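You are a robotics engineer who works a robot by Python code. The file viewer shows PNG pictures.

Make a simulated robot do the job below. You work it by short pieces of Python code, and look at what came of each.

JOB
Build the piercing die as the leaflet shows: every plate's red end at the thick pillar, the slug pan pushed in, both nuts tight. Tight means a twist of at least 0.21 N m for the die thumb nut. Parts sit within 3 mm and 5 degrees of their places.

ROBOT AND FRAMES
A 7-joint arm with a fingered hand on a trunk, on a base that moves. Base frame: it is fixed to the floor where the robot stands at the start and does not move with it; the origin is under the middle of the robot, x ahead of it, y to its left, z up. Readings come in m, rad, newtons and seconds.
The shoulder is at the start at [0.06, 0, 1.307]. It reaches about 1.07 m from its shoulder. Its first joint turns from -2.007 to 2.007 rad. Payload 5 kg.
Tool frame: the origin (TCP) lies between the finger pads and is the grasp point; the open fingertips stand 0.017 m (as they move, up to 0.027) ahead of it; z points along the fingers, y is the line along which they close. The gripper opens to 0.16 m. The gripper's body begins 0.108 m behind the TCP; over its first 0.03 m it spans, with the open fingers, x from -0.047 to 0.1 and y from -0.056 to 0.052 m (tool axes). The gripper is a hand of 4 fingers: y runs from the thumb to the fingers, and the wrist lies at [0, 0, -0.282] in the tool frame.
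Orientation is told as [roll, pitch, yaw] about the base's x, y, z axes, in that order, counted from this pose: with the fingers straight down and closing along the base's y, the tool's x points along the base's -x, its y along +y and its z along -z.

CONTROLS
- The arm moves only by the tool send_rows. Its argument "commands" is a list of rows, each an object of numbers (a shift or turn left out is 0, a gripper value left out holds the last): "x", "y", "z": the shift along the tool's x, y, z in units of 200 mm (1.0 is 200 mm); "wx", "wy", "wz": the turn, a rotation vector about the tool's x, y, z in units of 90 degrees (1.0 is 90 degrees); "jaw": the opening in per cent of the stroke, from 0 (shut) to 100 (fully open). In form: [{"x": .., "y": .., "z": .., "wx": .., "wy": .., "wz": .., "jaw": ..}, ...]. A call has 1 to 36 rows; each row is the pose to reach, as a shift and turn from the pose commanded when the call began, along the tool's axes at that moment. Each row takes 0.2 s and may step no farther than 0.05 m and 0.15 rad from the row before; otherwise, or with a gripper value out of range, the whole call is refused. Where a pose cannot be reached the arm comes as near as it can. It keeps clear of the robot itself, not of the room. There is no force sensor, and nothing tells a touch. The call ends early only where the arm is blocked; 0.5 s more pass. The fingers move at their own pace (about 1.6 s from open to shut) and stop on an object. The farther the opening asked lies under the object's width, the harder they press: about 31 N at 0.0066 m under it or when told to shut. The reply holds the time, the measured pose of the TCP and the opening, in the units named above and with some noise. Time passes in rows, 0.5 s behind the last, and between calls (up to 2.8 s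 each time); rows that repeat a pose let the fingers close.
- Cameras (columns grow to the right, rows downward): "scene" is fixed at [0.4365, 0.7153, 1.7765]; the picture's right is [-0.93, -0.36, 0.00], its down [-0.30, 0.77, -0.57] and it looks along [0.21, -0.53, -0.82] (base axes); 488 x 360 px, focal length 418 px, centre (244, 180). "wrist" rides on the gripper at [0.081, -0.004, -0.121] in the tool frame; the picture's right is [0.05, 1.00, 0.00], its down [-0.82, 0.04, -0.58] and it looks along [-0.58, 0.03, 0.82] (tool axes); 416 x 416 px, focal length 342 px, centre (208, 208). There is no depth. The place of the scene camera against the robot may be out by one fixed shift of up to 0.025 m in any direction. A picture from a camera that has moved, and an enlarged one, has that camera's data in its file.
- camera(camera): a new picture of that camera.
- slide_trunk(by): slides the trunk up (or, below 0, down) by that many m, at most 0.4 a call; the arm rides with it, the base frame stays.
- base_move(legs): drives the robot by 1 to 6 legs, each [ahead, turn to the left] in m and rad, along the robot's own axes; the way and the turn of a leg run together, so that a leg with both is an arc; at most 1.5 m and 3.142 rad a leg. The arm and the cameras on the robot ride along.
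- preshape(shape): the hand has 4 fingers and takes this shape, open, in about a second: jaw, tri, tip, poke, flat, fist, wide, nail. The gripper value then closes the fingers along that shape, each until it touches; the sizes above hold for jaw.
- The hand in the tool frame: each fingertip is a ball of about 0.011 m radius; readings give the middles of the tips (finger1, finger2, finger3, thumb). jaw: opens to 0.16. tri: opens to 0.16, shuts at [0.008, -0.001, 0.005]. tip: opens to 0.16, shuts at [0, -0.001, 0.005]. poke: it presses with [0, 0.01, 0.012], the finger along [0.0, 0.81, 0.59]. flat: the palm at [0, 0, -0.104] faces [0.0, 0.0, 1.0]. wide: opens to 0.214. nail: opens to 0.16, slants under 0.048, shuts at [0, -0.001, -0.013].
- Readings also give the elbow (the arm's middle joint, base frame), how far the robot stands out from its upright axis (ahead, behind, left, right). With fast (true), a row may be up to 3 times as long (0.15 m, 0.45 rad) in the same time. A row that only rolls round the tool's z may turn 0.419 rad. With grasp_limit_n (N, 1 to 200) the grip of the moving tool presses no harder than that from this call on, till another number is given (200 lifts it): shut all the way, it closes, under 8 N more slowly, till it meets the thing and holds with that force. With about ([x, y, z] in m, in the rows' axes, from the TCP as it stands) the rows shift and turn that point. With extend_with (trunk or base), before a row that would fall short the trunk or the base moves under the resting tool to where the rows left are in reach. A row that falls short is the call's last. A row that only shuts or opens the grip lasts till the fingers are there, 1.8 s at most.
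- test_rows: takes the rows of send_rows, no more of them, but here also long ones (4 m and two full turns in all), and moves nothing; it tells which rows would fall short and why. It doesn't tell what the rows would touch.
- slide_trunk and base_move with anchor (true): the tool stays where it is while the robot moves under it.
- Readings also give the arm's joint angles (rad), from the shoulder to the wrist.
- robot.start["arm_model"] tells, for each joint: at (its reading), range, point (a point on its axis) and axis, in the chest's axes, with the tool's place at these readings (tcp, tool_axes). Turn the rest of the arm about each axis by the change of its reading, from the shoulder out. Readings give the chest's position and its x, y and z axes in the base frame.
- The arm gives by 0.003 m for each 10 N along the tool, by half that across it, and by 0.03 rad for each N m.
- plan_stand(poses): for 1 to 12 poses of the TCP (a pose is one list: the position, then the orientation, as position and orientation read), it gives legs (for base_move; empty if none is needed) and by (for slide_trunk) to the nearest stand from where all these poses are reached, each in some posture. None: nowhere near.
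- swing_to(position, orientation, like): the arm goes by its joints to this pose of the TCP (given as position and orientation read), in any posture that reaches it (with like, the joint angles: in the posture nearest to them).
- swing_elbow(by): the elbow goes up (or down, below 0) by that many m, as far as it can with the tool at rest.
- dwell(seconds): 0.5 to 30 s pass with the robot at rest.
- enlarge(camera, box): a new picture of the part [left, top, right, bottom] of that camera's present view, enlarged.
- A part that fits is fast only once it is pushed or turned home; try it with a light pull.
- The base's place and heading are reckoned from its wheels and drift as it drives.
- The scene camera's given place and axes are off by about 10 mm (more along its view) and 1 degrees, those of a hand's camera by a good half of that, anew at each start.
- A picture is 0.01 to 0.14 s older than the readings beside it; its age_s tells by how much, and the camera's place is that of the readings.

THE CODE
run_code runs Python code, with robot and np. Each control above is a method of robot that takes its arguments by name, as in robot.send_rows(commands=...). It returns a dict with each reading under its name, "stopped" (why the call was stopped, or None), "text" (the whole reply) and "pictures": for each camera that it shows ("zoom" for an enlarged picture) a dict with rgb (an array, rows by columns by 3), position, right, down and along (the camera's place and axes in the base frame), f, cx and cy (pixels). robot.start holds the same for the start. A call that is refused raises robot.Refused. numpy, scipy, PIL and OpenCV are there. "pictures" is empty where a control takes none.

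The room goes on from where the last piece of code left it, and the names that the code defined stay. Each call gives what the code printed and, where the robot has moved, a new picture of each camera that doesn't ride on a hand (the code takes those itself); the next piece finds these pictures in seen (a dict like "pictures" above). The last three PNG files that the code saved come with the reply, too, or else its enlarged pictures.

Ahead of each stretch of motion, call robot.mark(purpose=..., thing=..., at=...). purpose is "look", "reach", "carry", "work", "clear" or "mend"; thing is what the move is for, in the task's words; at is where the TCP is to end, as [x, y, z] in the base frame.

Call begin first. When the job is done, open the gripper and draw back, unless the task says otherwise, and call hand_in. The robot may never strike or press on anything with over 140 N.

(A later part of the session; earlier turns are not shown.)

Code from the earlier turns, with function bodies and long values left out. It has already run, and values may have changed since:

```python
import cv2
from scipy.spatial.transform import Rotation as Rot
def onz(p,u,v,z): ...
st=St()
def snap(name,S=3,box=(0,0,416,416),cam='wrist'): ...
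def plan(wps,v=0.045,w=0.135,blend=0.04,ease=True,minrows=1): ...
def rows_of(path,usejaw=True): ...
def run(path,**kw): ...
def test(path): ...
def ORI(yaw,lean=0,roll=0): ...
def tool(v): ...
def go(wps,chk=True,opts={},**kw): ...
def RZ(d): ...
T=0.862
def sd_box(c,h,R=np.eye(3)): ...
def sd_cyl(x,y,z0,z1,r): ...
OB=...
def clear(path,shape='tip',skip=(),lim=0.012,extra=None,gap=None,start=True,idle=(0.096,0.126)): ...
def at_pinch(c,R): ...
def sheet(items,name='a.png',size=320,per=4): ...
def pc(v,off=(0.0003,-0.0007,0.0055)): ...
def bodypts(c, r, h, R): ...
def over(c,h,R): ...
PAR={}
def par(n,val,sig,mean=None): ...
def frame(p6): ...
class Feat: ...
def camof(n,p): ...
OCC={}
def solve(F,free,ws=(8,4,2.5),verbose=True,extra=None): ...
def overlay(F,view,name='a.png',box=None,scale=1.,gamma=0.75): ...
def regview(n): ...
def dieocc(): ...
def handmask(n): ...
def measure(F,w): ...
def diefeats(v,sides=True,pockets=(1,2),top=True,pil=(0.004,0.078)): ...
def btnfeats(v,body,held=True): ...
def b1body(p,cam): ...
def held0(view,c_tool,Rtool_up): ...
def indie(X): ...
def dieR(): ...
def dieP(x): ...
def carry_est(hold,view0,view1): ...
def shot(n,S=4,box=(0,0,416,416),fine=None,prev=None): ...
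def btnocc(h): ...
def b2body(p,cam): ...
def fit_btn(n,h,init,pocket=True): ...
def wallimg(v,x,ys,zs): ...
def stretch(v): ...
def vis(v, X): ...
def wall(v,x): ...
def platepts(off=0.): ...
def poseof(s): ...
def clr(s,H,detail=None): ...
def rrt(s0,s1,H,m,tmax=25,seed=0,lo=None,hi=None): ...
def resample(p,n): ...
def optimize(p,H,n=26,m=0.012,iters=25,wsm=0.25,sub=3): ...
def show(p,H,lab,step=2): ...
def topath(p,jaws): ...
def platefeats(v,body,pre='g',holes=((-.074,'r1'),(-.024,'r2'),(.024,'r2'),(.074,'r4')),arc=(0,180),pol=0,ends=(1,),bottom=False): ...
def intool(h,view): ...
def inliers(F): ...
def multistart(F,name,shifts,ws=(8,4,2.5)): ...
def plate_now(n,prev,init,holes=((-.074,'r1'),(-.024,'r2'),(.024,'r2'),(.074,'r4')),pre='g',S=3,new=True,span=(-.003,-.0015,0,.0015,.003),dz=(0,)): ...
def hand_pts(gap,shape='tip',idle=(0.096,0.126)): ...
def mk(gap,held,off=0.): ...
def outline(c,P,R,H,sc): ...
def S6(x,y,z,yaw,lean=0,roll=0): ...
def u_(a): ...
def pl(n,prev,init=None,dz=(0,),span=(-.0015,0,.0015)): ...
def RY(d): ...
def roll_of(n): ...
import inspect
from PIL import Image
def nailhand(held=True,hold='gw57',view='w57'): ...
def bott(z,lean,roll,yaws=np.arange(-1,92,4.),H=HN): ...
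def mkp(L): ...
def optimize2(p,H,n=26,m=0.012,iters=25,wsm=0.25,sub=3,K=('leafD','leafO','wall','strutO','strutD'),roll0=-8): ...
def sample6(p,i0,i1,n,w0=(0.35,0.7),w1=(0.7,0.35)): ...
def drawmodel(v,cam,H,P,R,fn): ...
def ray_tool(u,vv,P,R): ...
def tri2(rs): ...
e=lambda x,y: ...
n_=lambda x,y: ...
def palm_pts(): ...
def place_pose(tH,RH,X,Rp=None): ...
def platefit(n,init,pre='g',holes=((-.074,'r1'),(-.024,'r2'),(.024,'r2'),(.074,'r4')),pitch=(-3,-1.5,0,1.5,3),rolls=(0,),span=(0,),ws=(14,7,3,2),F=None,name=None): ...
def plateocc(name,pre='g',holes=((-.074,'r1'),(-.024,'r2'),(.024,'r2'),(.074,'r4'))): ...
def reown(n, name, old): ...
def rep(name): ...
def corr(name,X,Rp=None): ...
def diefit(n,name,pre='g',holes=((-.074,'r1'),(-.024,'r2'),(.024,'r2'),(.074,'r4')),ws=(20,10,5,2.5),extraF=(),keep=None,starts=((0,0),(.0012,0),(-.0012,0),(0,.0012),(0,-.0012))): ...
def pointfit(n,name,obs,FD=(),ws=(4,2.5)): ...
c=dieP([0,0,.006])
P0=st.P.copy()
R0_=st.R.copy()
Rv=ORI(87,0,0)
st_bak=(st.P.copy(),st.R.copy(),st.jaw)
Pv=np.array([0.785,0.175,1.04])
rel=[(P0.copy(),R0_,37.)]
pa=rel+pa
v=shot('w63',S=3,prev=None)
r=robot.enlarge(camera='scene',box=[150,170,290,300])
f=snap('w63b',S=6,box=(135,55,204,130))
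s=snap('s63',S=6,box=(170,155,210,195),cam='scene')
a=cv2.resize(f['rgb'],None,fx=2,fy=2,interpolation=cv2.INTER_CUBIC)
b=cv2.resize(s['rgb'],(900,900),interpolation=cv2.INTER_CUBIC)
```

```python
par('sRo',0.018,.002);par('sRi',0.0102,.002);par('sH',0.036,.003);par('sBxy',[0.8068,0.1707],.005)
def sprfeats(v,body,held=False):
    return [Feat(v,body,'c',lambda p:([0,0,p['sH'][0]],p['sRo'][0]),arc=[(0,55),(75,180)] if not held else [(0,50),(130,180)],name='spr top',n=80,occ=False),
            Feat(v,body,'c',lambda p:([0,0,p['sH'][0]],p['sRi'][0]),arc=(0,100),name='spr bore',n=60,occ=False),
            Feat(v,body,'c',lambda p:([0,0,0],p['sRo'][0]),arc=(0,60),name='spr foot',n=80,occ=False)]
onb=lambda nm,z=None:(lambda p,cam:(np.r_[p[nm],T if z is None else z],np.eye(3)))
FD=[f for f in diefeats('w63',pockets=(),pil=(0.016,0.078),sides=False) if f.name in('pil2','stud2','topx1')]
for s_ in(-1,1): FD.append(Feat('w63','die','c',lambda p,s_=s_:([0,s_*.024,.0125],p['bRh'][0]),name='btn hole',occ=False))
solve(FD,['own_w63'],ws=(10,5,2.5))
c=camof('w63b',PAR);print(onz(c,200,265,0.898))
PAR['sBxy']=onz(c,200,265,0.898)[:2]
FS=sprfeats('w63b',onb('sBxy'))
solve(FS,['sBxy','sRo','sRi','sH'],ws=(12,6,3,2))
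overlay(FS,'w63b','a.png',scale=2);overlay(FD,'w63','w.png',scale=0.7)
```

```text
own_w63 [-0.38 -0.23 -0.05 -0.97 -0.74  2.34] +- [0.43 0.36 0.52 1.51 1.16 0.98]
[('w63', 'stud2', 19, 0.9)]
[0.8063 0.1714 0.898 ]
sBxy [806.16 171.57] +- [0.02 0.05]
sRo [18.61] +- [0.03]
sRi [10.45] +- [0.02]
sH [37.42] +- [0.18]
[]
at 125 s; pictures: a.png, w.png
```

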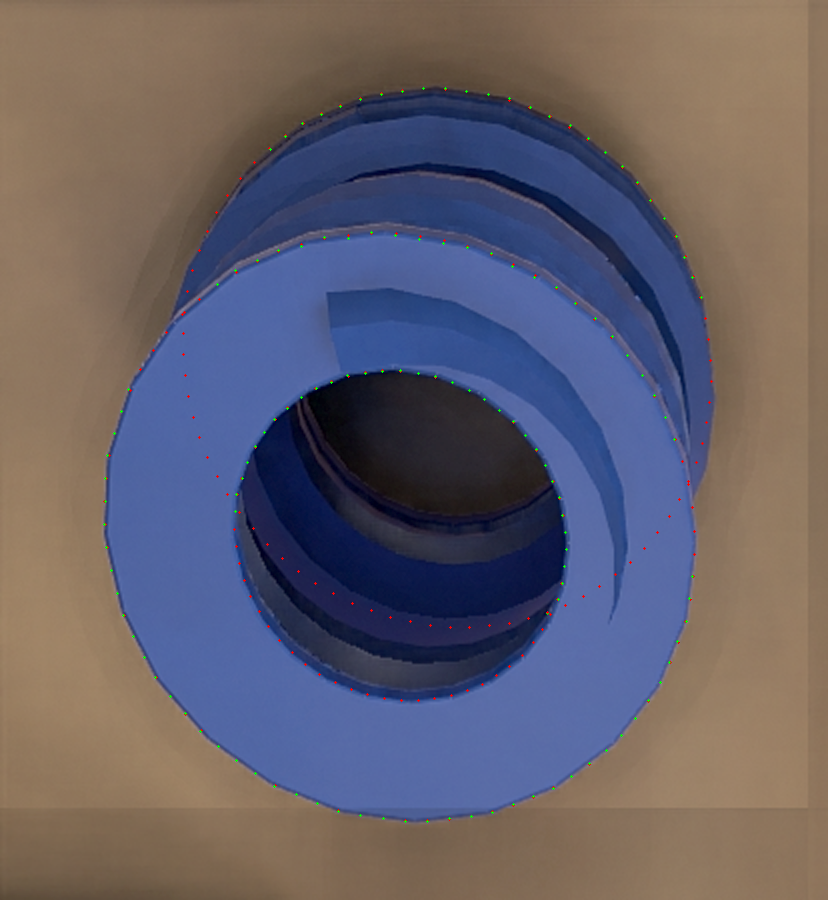

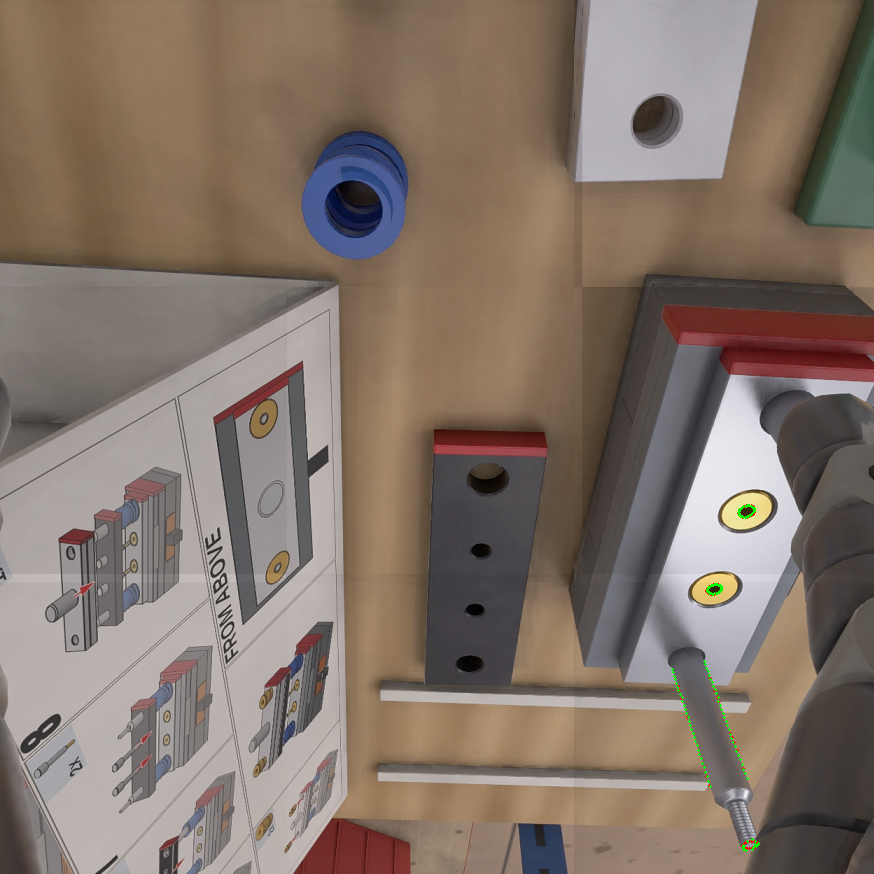

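```python
OFFT=np.array([0.0003,-0.0007,0.0055])
Rg=ORI(85,0,3.5);Pg=np.r_[PAR['sBxy'],T+0.0374-0.008]-Rg@OFFT+[0.0005,0.0005,-0.0005]
wps=[(Pg+[-0.006,0,0.07],Rg,55),(Pg+[0,0,0.03],Rg,36),(Pg,Rg,33)]
pa=plan(wps,v=0.024,blend=0.03);clear(pa,'tip',skip=('sprB',),lim=0.02);print(len(pa),[round(p[2]) for p in pa])
robot.mark(purpose='reach',thing='spring',at=Pg.tolist())
go(wps,v=0.024,blend=0.03)
print(st.r['fingertips'])
v=shot('w64',S=3,prev='w63',box=(70,120,346,320))
FS=sprfeats('w64',onb('sBxy'));sav=PAR['sBxy'].copy();par('sBxy',sav,.005);solve(FS,['sBxy'],ws=(25,12,6,3))
P,R=tool(camof('w64',PAR));print('spring top in tool',(R.T@(np.r_[PAR['sBxy'],T+PAR['sH'][0]-0.008]-P)*1000).round(2))
overlay(FS,'w64','w.png')
```

```text
clearance: {'die': (-0.0087, 'f3', 8), 'grey': (0.0062, 'f3', 6.75), 'top': (0.0015, 'f1', 8), 'table': (0.0144, 'th', 8)}
8 [93, 80, 66, 53, 42, 35, 34, 33]
t 126.9 stop None pos [0.8064, 0.1712, 0.8978] err mm [ 0.1 -1.2  1.4] rot err [0.005 0.015 0.002] gap 0.0656 q [0.311, 1.248, 0.883, 1.58, -1.389, 1.117, -2.391] chest [0.2006, -0.0011, 1.3051]
[[0.0303, 0.1254, -0.0145], [-0.0003, 0.0375, 0.0058], [-0.03, 0.1268, -0.0169], [0.0003, -0.0502, 0.0036]]
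sBxy [806.89 170.25] +- [0.03 0.03]
[('w64', 'spr top', 70, 1.6)]
spring top in tool [ 0.28 -1.39  6.43]
at 127 s; pictures: scene, w.png
```

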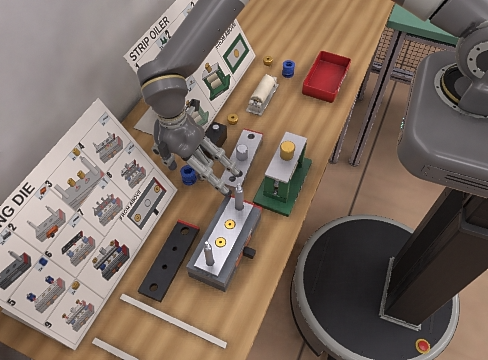

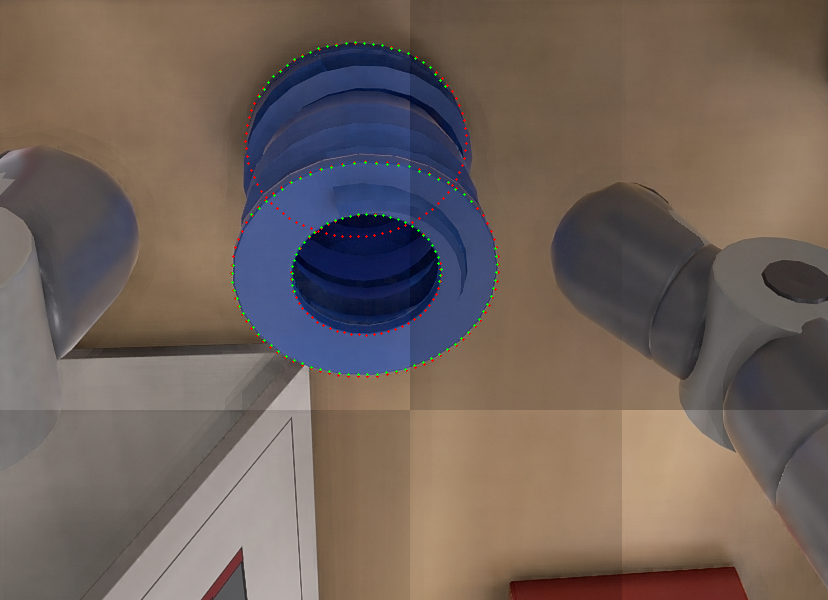

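```python
def gos(wps,shape='tip',skip=(),minc=0.002,opts={},extra=None,gap=None,idle=(0.096,0.126),start=True,lim=0.015,**kw):
    pth=plan(wps,**kw);b=clear2(pth,shape,skip,lim,extra,gap,start,idle);print('clearance:',b)
    if b and min(x[0] for x in b.values())<minc: raise RuntimeError('too close; not run')
    t=robot.test_rows(commands=rows_of(pth))['text']
    if not t.startswith('every row'): print('NOT RUN',t);raise RuntimeError('short')
    return run(pth,**opts)
src=inspect.getsource(clear).replace('def clear(','def clear2(').replace("print('clearance:',best)","return best");exec(src)
Rg=ORI(89,0,6.5);Pg=np.r_[0.8065,0.1712,T+0.0374-0.0085]-Rg@OFFT+[0.0005,0.0005,-0.0005]
robot.mark(purpose='reach',thing='spring',at=Pg.tolist())
gos([(Pg,Rg,28)],skip=('sprB',),start=False,minc=-0.004,minrows=2)
r=run([(st.P,st.R,0.)],grasp_limit_n=12);print(r['fingertips'])
v=shot('w65',S=3,prev='w64',box=(70,120,346,320))
par('sp65',np.r_[PAR['sBxy'],T,0,0,0],[.004]*3+[.05,.05,.001]);FS=sprfeats('w65','sp65');solve(FS,['sp65'],ws=(20,10,5,2.5))
print(intool('sp65','w65')[0]*1000)
overlay(FS,'w65','w.png')
```

```text
clearance: {'table': (0.0123, 'th', 1), 'die': (-0.0047, 'f3', 0), 'top': (0.0044, 'f1', 0), 'grey': (0.0078, 'f3', 0)}
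Traceback (most recent call last):
  File "code128", line 10, in <module>
    gos([(Pg,Rg,28)],skip=('sprB',),start=False,minc=-0.004,minrows=2)
    ~~~^^^^^^^^^^^^^^^^^^^^^^^^^^^^^^^^^^^^^^^^^^^^^^^^^^^^^^^^^^^^^^^
  File "code128", line 3, in gos
    if b and min(x[0] for x in b.values())<minc: raise RuntimeError('too close; not run')
                                                 ^^^^^^^^^^^^^^^^^^^^^^^^^^^^^^^^^^^^^^^^
RuntimeError: too close; not run
at 127 s; pictures: none, as the robot has not moved
```

```python
print(clear2([(Pg,Rg,28)],'tip',('sprB',),0.015,None,None,False,(0.096,0.126)))
gos([(Pg,Rg,28)],skip=('sprB',),start=False,minc=-0.006,minrows=2)
r=run([(st.P,st.R,0.)],grasp_limit_n=12);print(r['fingertips'])
v=shot('w65',S=3,prev='w64',box=(70,120,346,320))
par('sp65',np.r_[PAR['sBxy'],T,0,0,0],[.004]*3+[.05,.05,.001]);FS=sprfeats('w65','sp65');solve(FS,['sp65'],ws=(20,10,5,2.5))
print(intool('sp65','w65')[0]*1000)
overlay(FS,'w65','w.png')
```

```text
{'table': (0.0123, 'th', 0), 'die': (-0.0012, 'f3', 0), 'top': (0.006, 'f1', 0), 'grey': (0.0095, 'f3', 0)}
clearance: {'table': (0.0123, 'th', 1), 'die': (-0.0047, 'f3', 0), 'top': (0.0044, 'f1', 0), 'grey': (0.0078, 'f3', 0)}
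t 128.7 stop None pos [0.8061, 0.1698, 0.897] err mm [-0.8 -2.2  1.1] rot err [ 0.003 -0.003  0.001] gap 0.0439 q [0.309, 1.274, 0.895, 1.539, -1.382, 1.175, -2.515] chest [0.2005, -0.0011, 1.3049]
t 130.0 stop None pos [0.8063, 0.1703, 0.8968] err mm [-0.6 -1.7  0.9] rot err [ 0.003 -0.003  0.001] gap 0.0312 q [0.307, 1.274, 0.895, 1.538, -1.382, 1.173, -2.515] chest [0.2004, -0.0008, 1.3049]
[[0.0298, 0.114, -0.0058], [-0.0002, 0.0247, 0.0057], [-0.0293, 0.1135, -0.0062], [0.0004, -0.0286, 0.0039]]
sp65 [807.95 171.03 861.2   -4.57  12.38  -0.  ] +- [0.06 0.07 0.11 1.37 1.71 1.  ]
[]
[-0.7144 -5.3492 34.3256]
at 130 s; pictures: scene, w.png
```

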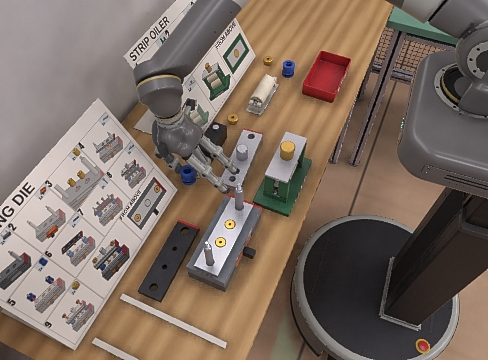

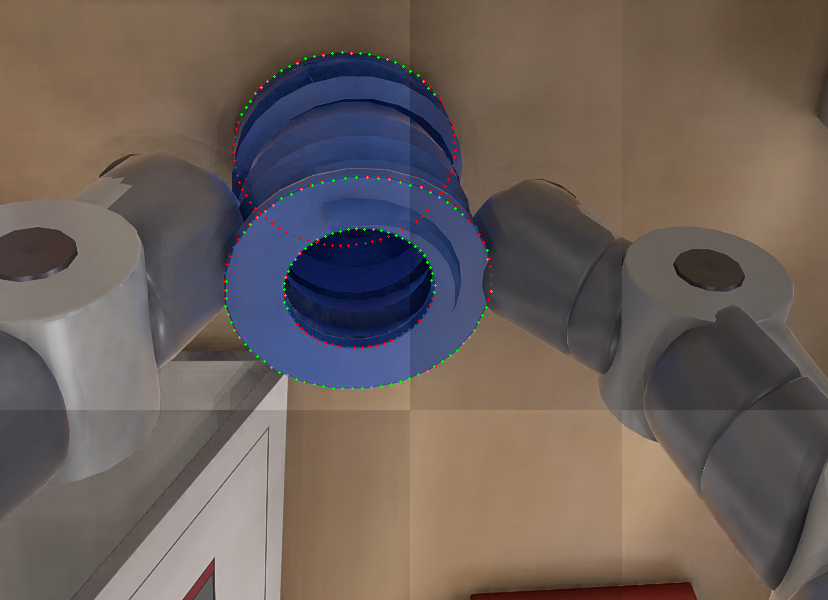

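```python
def sprpts(name,view,r=.0186,h=.0374):
    t_,R_=intool(name,view);L=[[ (r-.004)*np.cos(a),(r-.004)*np.sin(a),z] for a in np.arange(0,6.28,.5) for z in(.004,h/2,h-.004)]
    return np.c_[t_+np.array(L)@R_.T,np.full(len(L),.004)]
def corr1(name,X,level=True):
    """round part: shift its foot centre to die point X and make its axis upright"""
    o,R=frame(PAR[name]);a=R[:,2];z=frame(PAR['die'])[1][:,2];A=Rot.from_rotvec(np.cross(a,z)).as_matrix() if level else np.eye(3)
    return dieP(X)+A@(st.P-o),A@st.R
Pt,Rt=corr1('sp65',[0,-.074,.1028+.010],level=False);print(Pt)
P0=st.P.copy()
wps=[(P0+[0.004,0,0.05],st.R,0),(np.r_[P0[0]-0.02,P0[1]+0.008,Pt[2]+0.0],st.R,0),(Pt+[0.04,-0.016,0.012],Rt,0),(Pt,Rt,0)]
robot.mark(purpose='carry',thing='spring',at=Pt.tolist())
gos(wps,skip=('sprB','table'),extra=sprpts('sp65','w65'),gap=.031,idle=(.114,),v=0.036,blend=0.06,minc=0.003)
v=shot('w66',S=4,prev='w65',box=(60,0,370,416))
par('sp66',carry_est('sp65','w65','w66'),[.004]*3+[.05,.05,.001]);FS=sprfeats('w66','sp66');solve(FS,['sp66'],ws=(12,6,3,2.5))
print(intool('sp66','w66')[0]*1000);rep('sp66')
overlay(FS+diefeats('w66',pockets=(),pil=(0.016,0.078),sides=False),'w66','w.png',scale=0.8)
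```

```text
[0.6394 0.2397 1.0645]
clearance: {'die': (-0.0005, 'f3', 0), 'stud1': (0.0129, 'held', 12)}
Traceback (most recent call last):
  File "code130", line 12, in <module>
    gos(wps,skip=('sprB','table'),extra=sprpts('sp65','w65'),gap=.031,idle=(.114,),v=0.036,blend=0.06,minc=0.003)
    ~~~^^^^^^^^^^^^^^^^^^^^^^^^^^^^^^^^^^^^^^^^^^^^^^^^^^^^^^^^^^^^^^^^^^^^^^^^^^^^^^^^^^^^^^^^^^^^^^^^^^^^^^^^^^
  File "code128", line 3, in gos
    if b and min(x[0] for x in b.values())<minc: raise RuntimeError('too close; not run')
                                                 ^^^^^^^^^^^^^^^^^^^^^^^^^^^^^^^^^^^^^^^^
RuntimeError: too close; not run
at 130 s; pictures: none, as the robot has not moved
```

```python
gos(wps,skip=('sprB','table'),extra=sprpts('sp65','w65'),gap=.031,idle=(.114,),v=0.036,blend=0.06,minc=0.002,start=False)
v=shot('w66',S=4,prev='w65',box=(60,0,370,416))
par('sp66',carry_est('sp65','w65','w66'),[.004]*3+[.05,.05,.001]);FS=sprfeats('w66','sp66');solve(FS,['sp66'],ws=(12,6,3,2.5))
print(intool('sp66','w66')[0]*1000);rep('sp66')
overlay(FS+diefeats('w66',pockets=(),pil=(0.016,0.078),sides=False),'w66','w.png',scale=0.8)
```

```text
clearance: {'die': (0.0063, 'f3', 0), 'stud1': (0.0129, 'held', 11)}
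t 132.9 stop None pos [0.6394, 0.2375, 1.0657] err mm [ 0.  -2.2  1.2] rot err [ 0.     0.002 -0.   ] gap 0.0309 q [0.398, 0.88, 1.185, 2.035, -1.218, 1.203, -2.194] chest [0.1996, -0.0008, 1.3069]
sp66 [ 639.77  238.19 1032.06  -14.76   20.69   -1.45] +- [0.04 0.05 0.09 1.05 1.3  1.  ]
[]
[-0.6153 -5.0116 34.3711]
sp66 in die [ -0.59 -74.55 115.1 ] [-0.84  1.19  2.94]
at 133 s; pictures: scene, w.png
```

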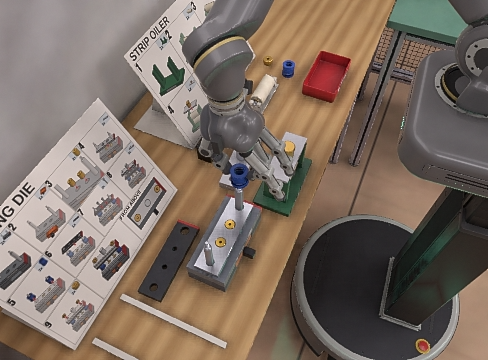

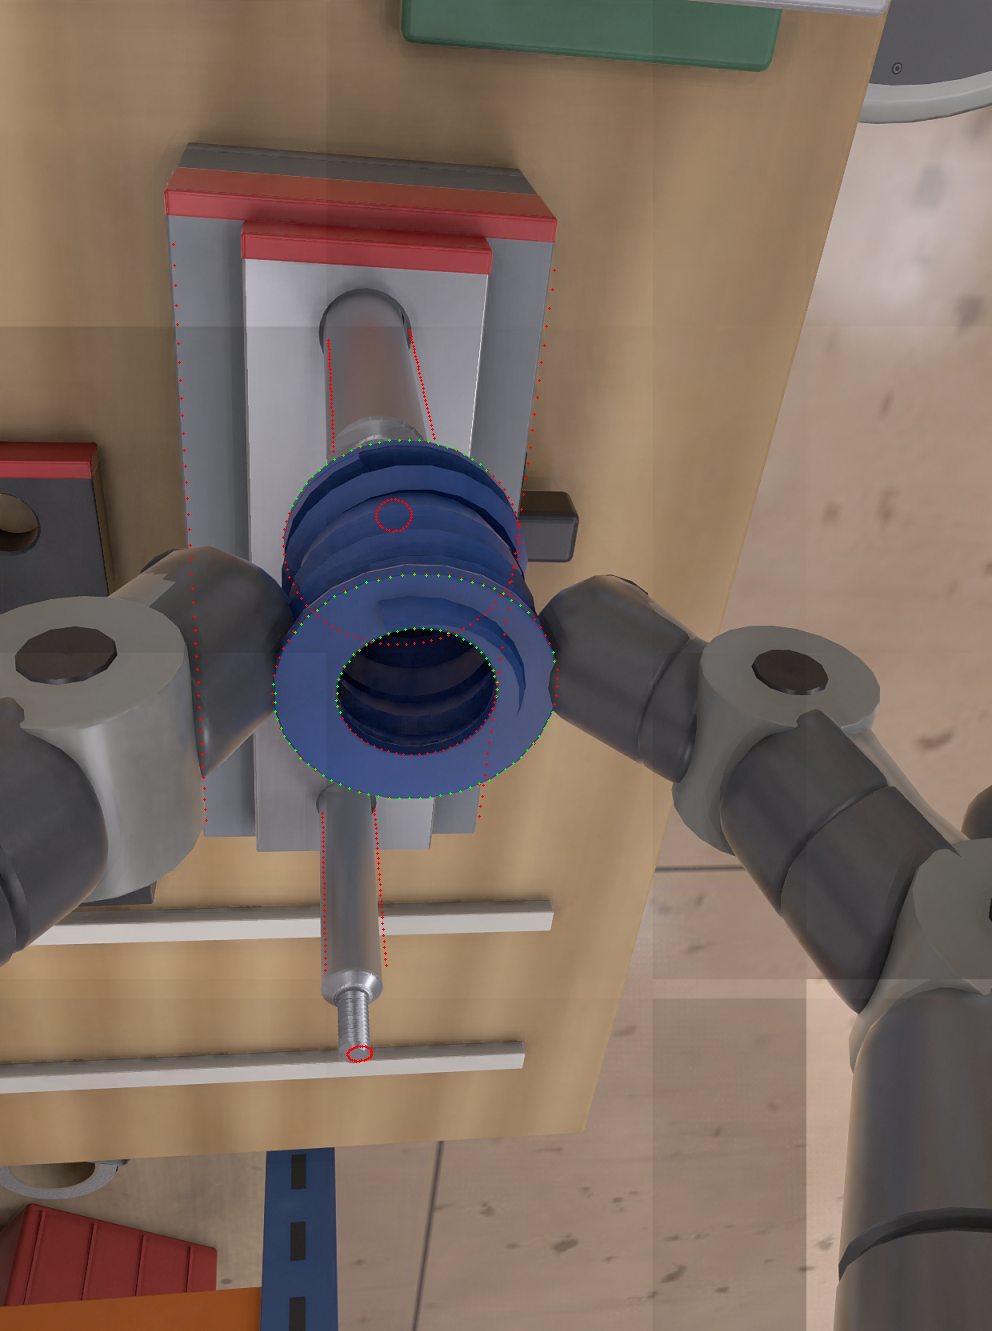

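```python
def sprocc(name):
    o,R=frame(PAR[name]);return sd_cyl(o[0],o[1],o[2],o[2]+.0374,.0186)
par('redy',-0.092,.003)
def diefeats2(v,grey=True):
    F=diefeats(v,pockets=(),pil=(0.016,0.078),sides=False)
    F.append(Feat(v,'die','l',lambda p:([-.044,p['L'][0],0],[-.030,p['L'][0],0]),name='endL',n=14));F.append(Feat(v,'die','l',lambda p:([.030,p['L'][0],0],[.044,p['L'][0],0]),name='endR',n=14))
    F.append(Feat(v,'die','l',lambda p:([-.044,p['redy'][0],0],[-.032,p['redy'][0],0]),name='redL',n=14));F.append(Feat(v,'die','l',lambda p:([.032,p['redy'][0],0],[.044,p['redy'][0],0]),name='redR',n=14))
    if grey:
        F.append(Feat(v,'die','l',lambda p:([-.026,p['gL'][0],.012],[.026,p['gL'][0],.012]),name='gend',n=30,wt=.5))
        for s_ in(-1,1): F.append(Feat(v,'die','c',lambda p,s_=s_:([0,s_*.024,.0125],p['bRh'][0]),name='btn hole'))
        F.append(Feat(v,'die','c',lambda p:([0,-.074,.012],p['gr1'][0]+.0012),arc=(0,80),name='pil1 hole',wt=.5))
    return F
def regdie(n,name,FD,occ=None,free=(),starts=((0,0),(.0012,0),(-.0012,0),(0,.0012),(0,-.0012)),ws=(12,6,3)):
    OCC[n]=dict(dieocc(),**(occ or {}));old=PAR['own_'+n].copy();best=(-1,None)
    for s in starts:
        par('own_'+n,old+np.r_[s,0,0,0,0],np.r_[[.0015]*3,[.003]*3],mean=np.zeros(6));solve(FD,['own_'+n],ws=ws,verbose=False);k=inliers(FD)
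        if k>best[0]: best=(k,PAR['own_'+n].copy())
    PAR['own_'+n]=best[1];solve(FD,['own_'+n]+list(free),ws=(8,4,2.5) if free else (2.5,));print('inliers',inliers(FD))
    if name: reown(n,name,old);return rep(name)
FD=diefeats2('w66');regdie('w66','sp66',FD,{'spring':sprocc('sp66')},free=['redy'])
overlay(FS+FD,'w66','w.png',box=(150,150,850,1400),scale=1.)
```

```text
own_w66 [-2.18 -1.51 -0.82  2.48 -3.16  1.71] +- [0.11 0.21 0.12 0.57 0.42 0.2 ]
redy [-92.] +- [3.]
[('w66', 'topx1', 18, 2.5), ('w66', 'gend', 19, 2.1), ('w66', 'pil1 hole', 17, 1.7)]
inliers 177
sp66 in die [ -1.93 -75.37 114.6 ] [-0.65  1.06  2.91]
at 133 s; pictures: w.png
```

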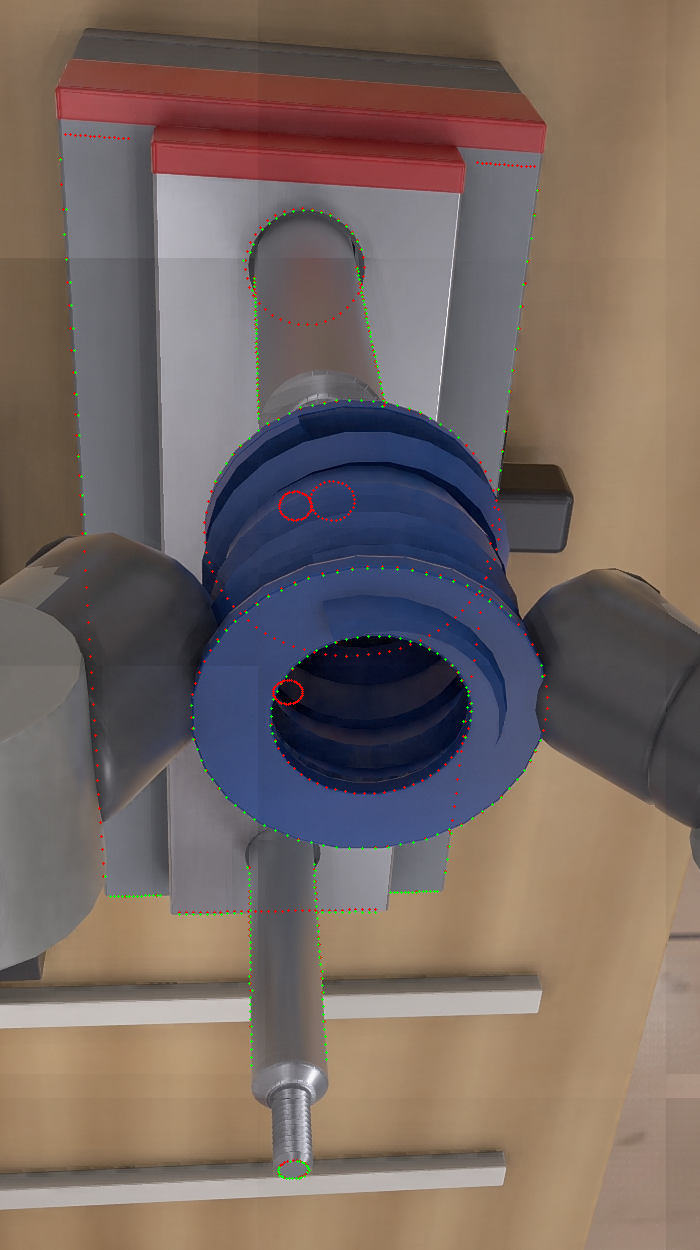

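```python
par('redy',-0.095,.002);solve(FD,['redy'],ws=(12,5,2.5))
zs=[0.109,0.100,0.091,0.085,0.079,0.070,0.056,0.040,0.026,0.017,0.013,0.0118]
pa=[(*corr1('sp66',[0,-.074,z]),0.) for z in zs]
print(clear2(pa,'tip',('sprB',),0.015,None,.031,True,(.114,)));test(pa)
robot.mark(purpose='carry',thing='spring',at=pa[-1][0].tolist())
run(pa)
v=shot('w67',S=4,prev='w66',box=(60,0,370,416))
par('sp67',carry_est('sp66','w66','w67'),[.004]*3+[.05,.05,.001]);FS=sprfeats('w67','sp67');solve(FS,['sp67'],ws=(12,6,3,2.5))
print(intool('sp67','w67')[0]*1000);rep('sp67')
overlay(FS,'w67','w.png',scale=0.7)
```

```text
redy [-94.61] +- [0.02]
[('w66', 'topx1', 13, 2.3), ('w66', 'gend', 19, 2.1), ('w66', 'pil1 hole', 14, 1.4)]
{'stud1': (0.0097, 'th', 12), 'pil1': (0.0047, 'th', 12), 'grey': (0.0124, 'th', 12)}
every row is in reach
fingertips at the last pose, as now bent (base frame): [[0.546, 0.211, 0.967], [0.615, 0.24, 0.959], [0.546, 0.271, 0.967], [0.669, 0.239, 0.956]]
t 135.5 stop None pos [0.6394, 0.2398, 0.9626] err mm [-1.4 -0.8  0.9] rot err [-0.001  0.002  0.001] gap 0.0309 q [0.297, 1.035, 1.011, 2.042, -1.395, 1.03, -2.009] chest [0.1997, -0.0004, 1.3057]
sp67 [640.05 239.47 928.09  -0.93  -4.98  -2.  ] +- [0.04 0.07 0.14 1.21 1.3  1.  ]
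[('w67', 'spr top', 52, 0.7)]
[-0.3117 -4.8519 34.3139]
sp67 in die [ -0.39 -73.25  11.13] [-0.05 -0.28  2.92]
at 136 s; pictures: scene, w.png
```

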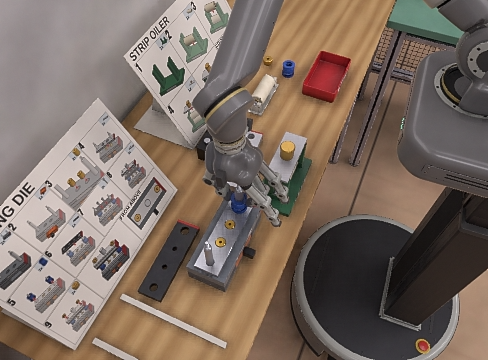

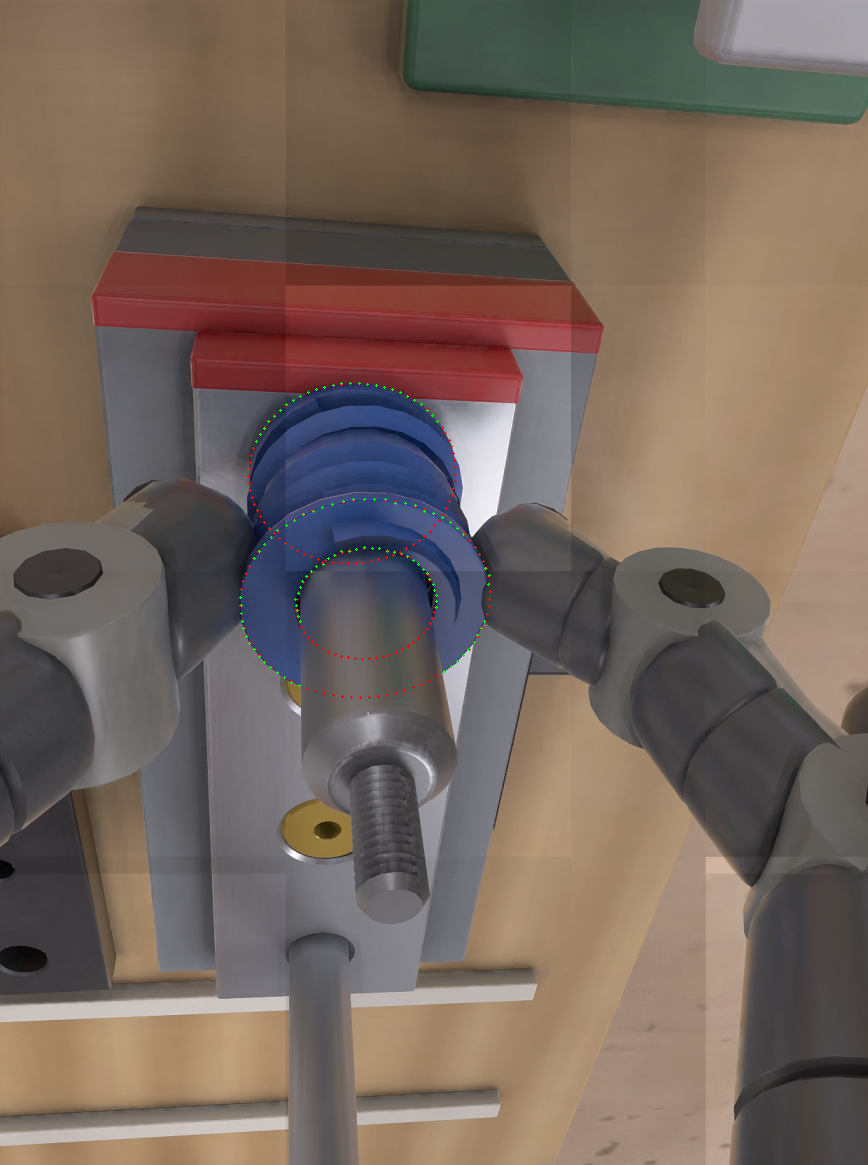

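```python
Image.new('RGB',(8,8)).save('z.png')
c=dieP([0,-.074,.012]);OB['sprB']=sd_cyl(c[0],c[1],c[2],c[2]+.0374,.0186)
for yw in(-100,-90,-70,-45,-20,0,15,25,35,45):
    Rg=ORI(yw,0,4);Pg=np.array([0.6894,-0.2999,T+0.0374-0.008])-Rg@OFFT
    print(yw,clear2([(Pg,Rg,34)],'tip',('sprA','table'),0.03,None,None,False,(0.11,0.126)))
```

```text
-100 {'nutA': (0.0215, 'f2', 0), 'tray': (-0.001, 'th', 0), 'leafO': (0.0125, 'f1', 1)}
-90 {'nutA': (0.0239, 'f2', 1), 'tray': (-0.0012, 'th', 1), 'leafO': (0.0134, 'f3', 1)}
-70 {'roller': (0.0147, 'f1', 0), 'tray': (0.0023, 'th', 1), 'leafO': (0.0132, 'f3', 1)}
-45 {'roller': (-0.0141, 'f1', 0), 'tray': (0.0127, 'thk', 1)}
-20 {'roller': (-0.0084, 'f1', 0), 'tray': (0.0279, 'thk', 1)}
0 {'roller': (-0.0141, 'f3', 0), 'tray': (0.0281, 'f1', 0)}
15 {'roller': (-0.0005, 'f3', 1), 'tray': (0.0124, 'f1', 1)}
25 {'roller': (0.0169, 'f3k', 0), 'tray': (0.0027, 'f1', 0)}
35 {'nutA': (0.0283, 'th', 0), 'roller': (0.0279, 'f2k', 1), 'tray': (-0.0041, 'f1', 0)}
45 {'nutA': (0.023, 'th', 1), 'tray': (-0.0041, 'f1', 0)}
at 136 s; pictures: z.png
```

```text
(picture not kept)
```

```python
P0=st.P.copy();R0_=st.R.copy();st_bak=(st.P.copy(),st.R.copy(),st.jaw)
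Rg=ORI(20,0,6);Pv=np.array([0.6894,-0.2999,0.975])
rel=[(P0.copy(),R0_,29.)];st.jaw=29.
pa=plan([(P0+[0,0,0.03],R0_,34),(P0+[0.002,0,0.095],ORI(86,0,6),34),(np.array([0.68,0.12,1.085]),ORI(66,0,6),34),(np.array([0.70,-0.15,1.07]),ORI(32,0,6),34),(Pv+[0,0,0.06],Rg,34),(Pv,Rg,34)],v=0.046,blend=0.06)
st.P,st.R,st.jaw=st_bak;pa=rel+pa
b=clear2(pa,'tip',(),0.02,None,None,False,(0.11,0.126));print(b,len(pa));test(pa)
```

```text
{'pil1': (0.0123, 'th', 0), 'stud1': (0.0173, 'th', 0), 'sprB': (0.0027, 'f2', 0), 'grey': (0.0128, 'th', 0)} 19
every row is in reach
fingertips at the last pose, as now bent (base frame): [[0.629, -0.223, 0.981], [0.68, -0.277, 0.972], [0.685, -0.201, 0.98], [0.699, -0.328, 0.968]]
at 136 s; pictures: scene
```

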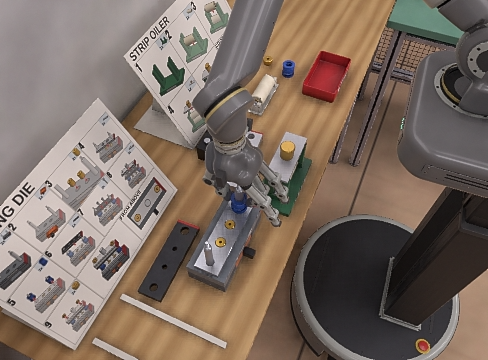

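```python
robot.mark(purpose='reach',thing='second spring',at=[0.6894,-0.2999,0.897])
run(pa)
v=shot('w68',S=3,prev=None)
Image.fromarray(v['rgb']).resize((1040,1040),Image.LANCZOS).save('w.png')
r=robot.enlarge(camera='scene',box=[150,170,290,300])
Image.fromarray(r['pictures']['zoom']['rgb']).resize((976,720),Image.LANCZOS).save('s.png')
```

```text
t 140.6 stop None pos [0.6894, -0.2999, 0.9741] err mm [ 0.   0.  -0.9] rot err [-0.001 -0.003 -0.   ] gap 0.0532 q [1.293, 1.009, 0.876, 1.789, -1.171, 1.054, -2.204] chest [0.1996, 0.0003, 1.3073]
at 141 s; pictures: scene, w.png, s.png
```

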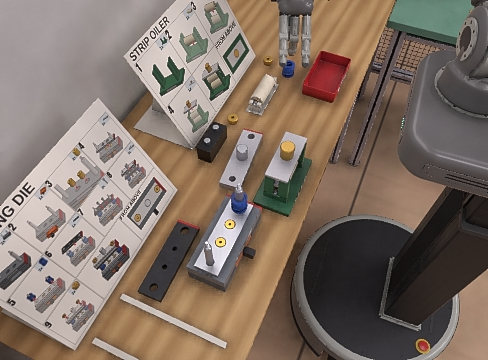

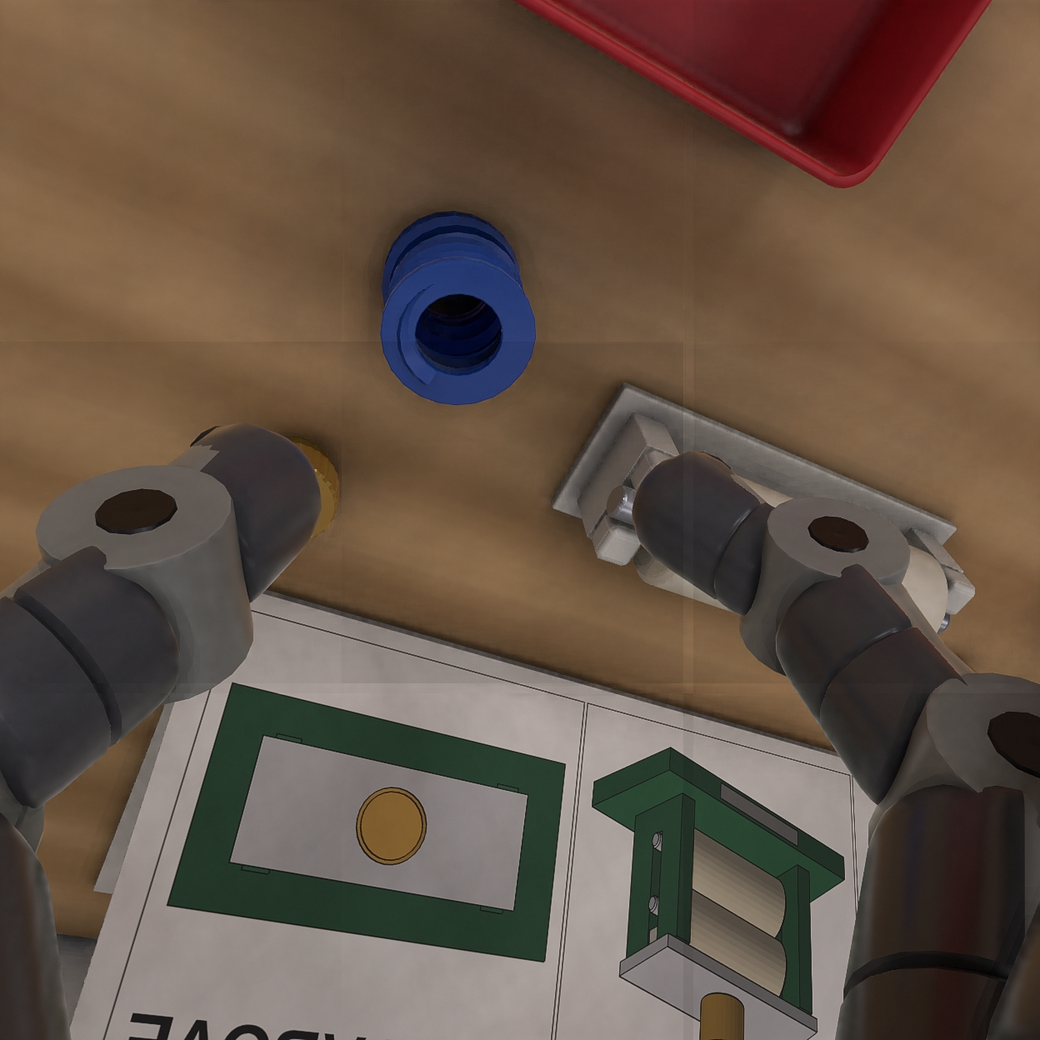

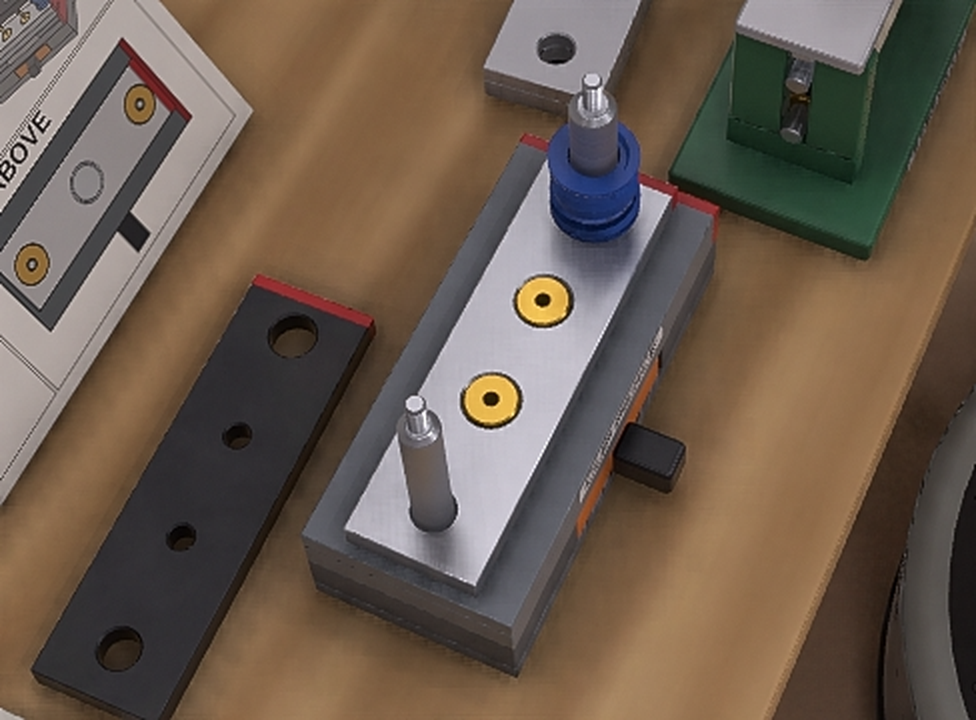

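```python
c=camof('w68',PAR);k=1248/1040
par('sAxy',onz(c,458*k,331*k,T+.0374)[:2],.005)
bak={n:PAR[n].copy() for n in('sRo','sRi','sH')}
FS=sprfeats('w68',onb('sAxy'));solve(FS,['sAxy','sRo','sRi','sH'],ws=(12,6,3,2));PAR.update(bak);solve(FS,['sAxy'],ws=(4,2))
print('tray corner',onz(c,845*k,186*k,0.895),onz(c,845*k,186*k,0.905),'tray edge',onz(c,520*k,0,0.90))
print('roller base',onz(c,624*k,383*k,0.866),onz(c,956*k,527*k,0.866),onz(c,553*k,508*k,0.866))
for kk in['tray','roller']:
    cl=dict(zip(OB[kk].__code__.co_freevars,[x.cell_contents for x in OB[kk].__closure__]));print(kk,cl['c'],cl['h'],Rot.from_matrix(cl['R']).as_euler('xyz',degrees=True))
overlay(FS,'w68','a.png',box=(400,220,700,520),scale=2)
```

```text
sAxy [ 688.33 -300.99] +- [0.06 0.04]
sRo [18.65] +- [0.04]
sRi [10.4] +- [0.03]
sH [36.84] +- [0.19]
[]
sAxy [ 688.21 -301.07] +- [0.03 0.03]
[]
tray corner [ 0.6234 -0.2298  0.895 ] [ 0.6229 -0.2355  0.905 ] tray edge [ 0.6191 -0.3153  0.9   ]
roller base [ 0.6977 -0.2426  0.866 ] [ 0.7064 -0.1024  0.866 ] [ 0.7463 -0.2437  0.866 ]
tray [ 0.575 -0.308  0.88 ] [0.058 0.085 0.02 ] [ 0.  0. -3.]
roller [ 0.727 -0.172  0.885] [0.024 0.071 0.025] [ 0.  0. -3.]
at 141 s; pictures: a.png
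```

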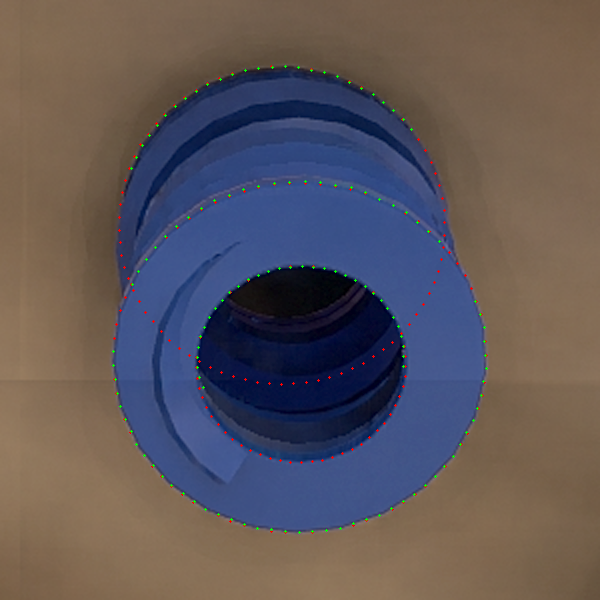

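```python
OB['tray']=sd_box([0.566,-0.310,0.882],[0.058,0.085,0.021],RZ(-3))
Rg=ORI(23,0,5);Pg=np.r_[PAR['sAxy'],T+0.0374-0.0085]-Rg@OFFT+[0.0003,0.0003,-0.0005]
robot.mark(purpose='reach',thing='second spring',at=Pg.tolist())
gos([(Pg+[0,0,0.03],Rg,33),(Pg,Rg,30)],skip=('sprA',),idle=(0.11,0.126),v=0.022)
r=run([(st.P,st.R,0.)],grasp_limit_n=12);print(r['fingertips'])
v=shot('w69',S=3,prev='w68',box=(70,120,346,320))
par('sp69',np.r_[PAR['sAxy'],T,0,0,0],[.004]*3+[.05,.05,.001]);FS=sprfeats('w69','sp69');solve(FS,['sp69'],ws=(20,10,5,2.5))
print(intool('sp69','w69')[0]*1000)
overlay(FS,'w69','w.png')
```

```text
clearance: {'tray': (0.0046, 'f1', 6), 'table': (0.0131, 'th', 6), 'roller': (0.0146, 'f3', 6)}
t 142.3 stop None pos [0.6889, -0.3012, 0.8964] err mm [ 0.2 -0.7  0.5] rot err [ 0.002  0.001 -0.004] gap 0.049 q [1.229, 1.14, 0.782, 1.749, -1.264, 0.942, -2.149] chest [0.2007, -0.0, 1.3078]
t 143.8 stop None pos [0.6888, -0.3014, 0.8963] err mm [ 0.1 -0.9  0.4] rot err [ 0.002  0.001 -0.004] gap 0.0332 q [1.229, 1.14, 0.78, 1.751, -1.265, 0.941, -2.147] chest [0.2008, -0.0, 1.3078]
[[0.0308, 0.1109, -0.0032], [0.0, 0.0274, 0.0058], [-0.0303, 0.1137, -0.0062], [0.0009, -0.0287, 0.0045]]
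sp69 [ 689.49 -301.88  862.6    15.19   12.2    -0.  ] +- [0.07 0.06 0.12 1.71 1.47 1.  ]
[]
[ 1.0903 -3.1426 35.3034]
at 144 s; pictures: scene, w.png
```

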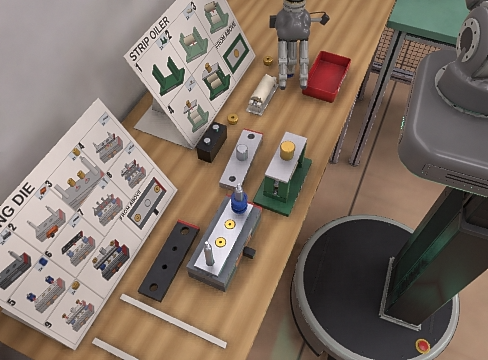

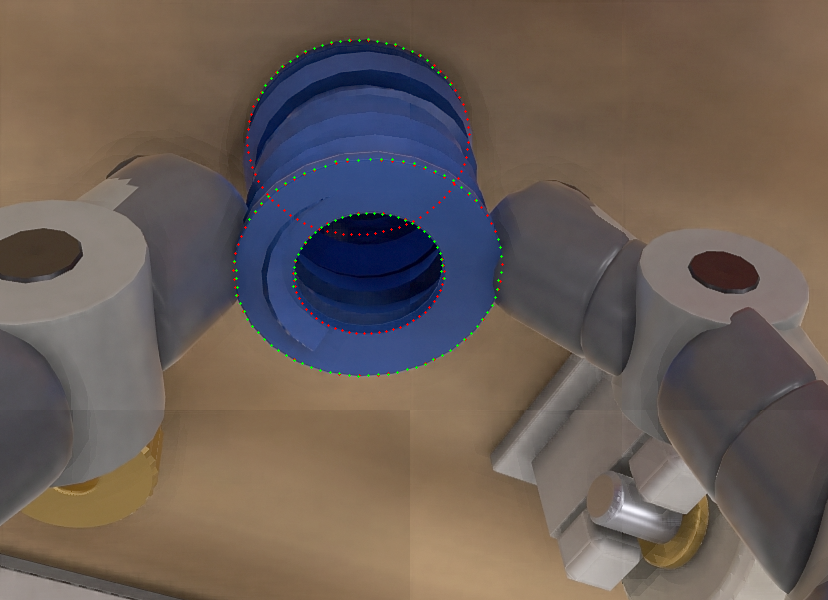

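```python
o,_=frame(PAR['sp69']);A=RZ(64);Rt=A@st.R;Pt=dieP([0,.074,.1028+.010])+A@(st.P-o)+[0.001,0.001,-0.001];print(Pt)
P0=st.P.copy()
wps=[(P0+[0,0,0.05],st.R,0),(np.array([0.695,-0.22,1.04]),RZ(5)@st.R,0),(np.array([0.705,0.05,1.095]),RZ(32)@st.R,0),(Pt+[0.025,-0.09,0.028],RZ(58)@st.R,0),(Pt+[0,-0.005,0.008],Rt,0),(Pt,Rt,0)]
robot.mark(purpose='carry',thing='second spring',at=Pt.tolist())
gos(wps,skip=('sprA','table'),extra=sprpts('sp69','w69'),gap=.033,idle=(.113,),v=0.044,blend=0.07,minc=0.003,lim=0.03)
v=shot('w70',S=4,prev='w69',box=(40,0,370,416))
par('sp70',carry_est('sp69','w69','w70'),[.004]*3+[.05,.05,.001]);FS=sprfeats('w70','sp70');solve(FS,['sp70'],ws=(12,6,3,2.5))
print(intool('sp70','w70')[0]*1000);rep('sp70')
FD=diefeats2('w70');regdie('w70','sp70',FD,{'spring':sprocc('sp70'),'sprB':OB['sprB']})
overlay(FS+FD,'w70','w.png',scale=0.8)
```

```text
[0.6476 0.3874 1.0621]
clearance: {'roller': (0.0165, 'f3', 0), 'tray': (0.0079, 'f1', 0), 'stud2': (0.0099, 'held', 20), 'pil2': (0.0248, 'held', 20)}
t 148.3 stop None pos [0.647, 0.3857, 1.0633] err mm [-0.6 -1.7  1.2] rot err [-0.004 -0.     0.004] gap 0.0319 q [0.003, 0.991, 1.108, 1.73, -1.269, 1.311, -2.054] chest [0.2006, 0.0001, 1.3079]
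sp70 [ 646.43  385.2  1029.      4.4    16.83 1119.91] +- [0.04 0.05 0.09 1.13 1.22 1.  ]
[]
[ 0.7645 -2.8267 35.4899]
sp70 in die [ -1.72  72.6  112.05] [ 0.7   0.65 67.21]
own_w70 [-2.85  0.36 -0.22 -2.13 -2.25  0.65] +- [0.14 0.29 0.14 1.1  0.48 0.43]
[('w70', 'gend', 18, 2.0)]
inliers 136
sp70 in die [ -4.28  72.5  111.63] [ 0.53  0.7  67.24]
at 148 s; pictures: scene, w.png
```

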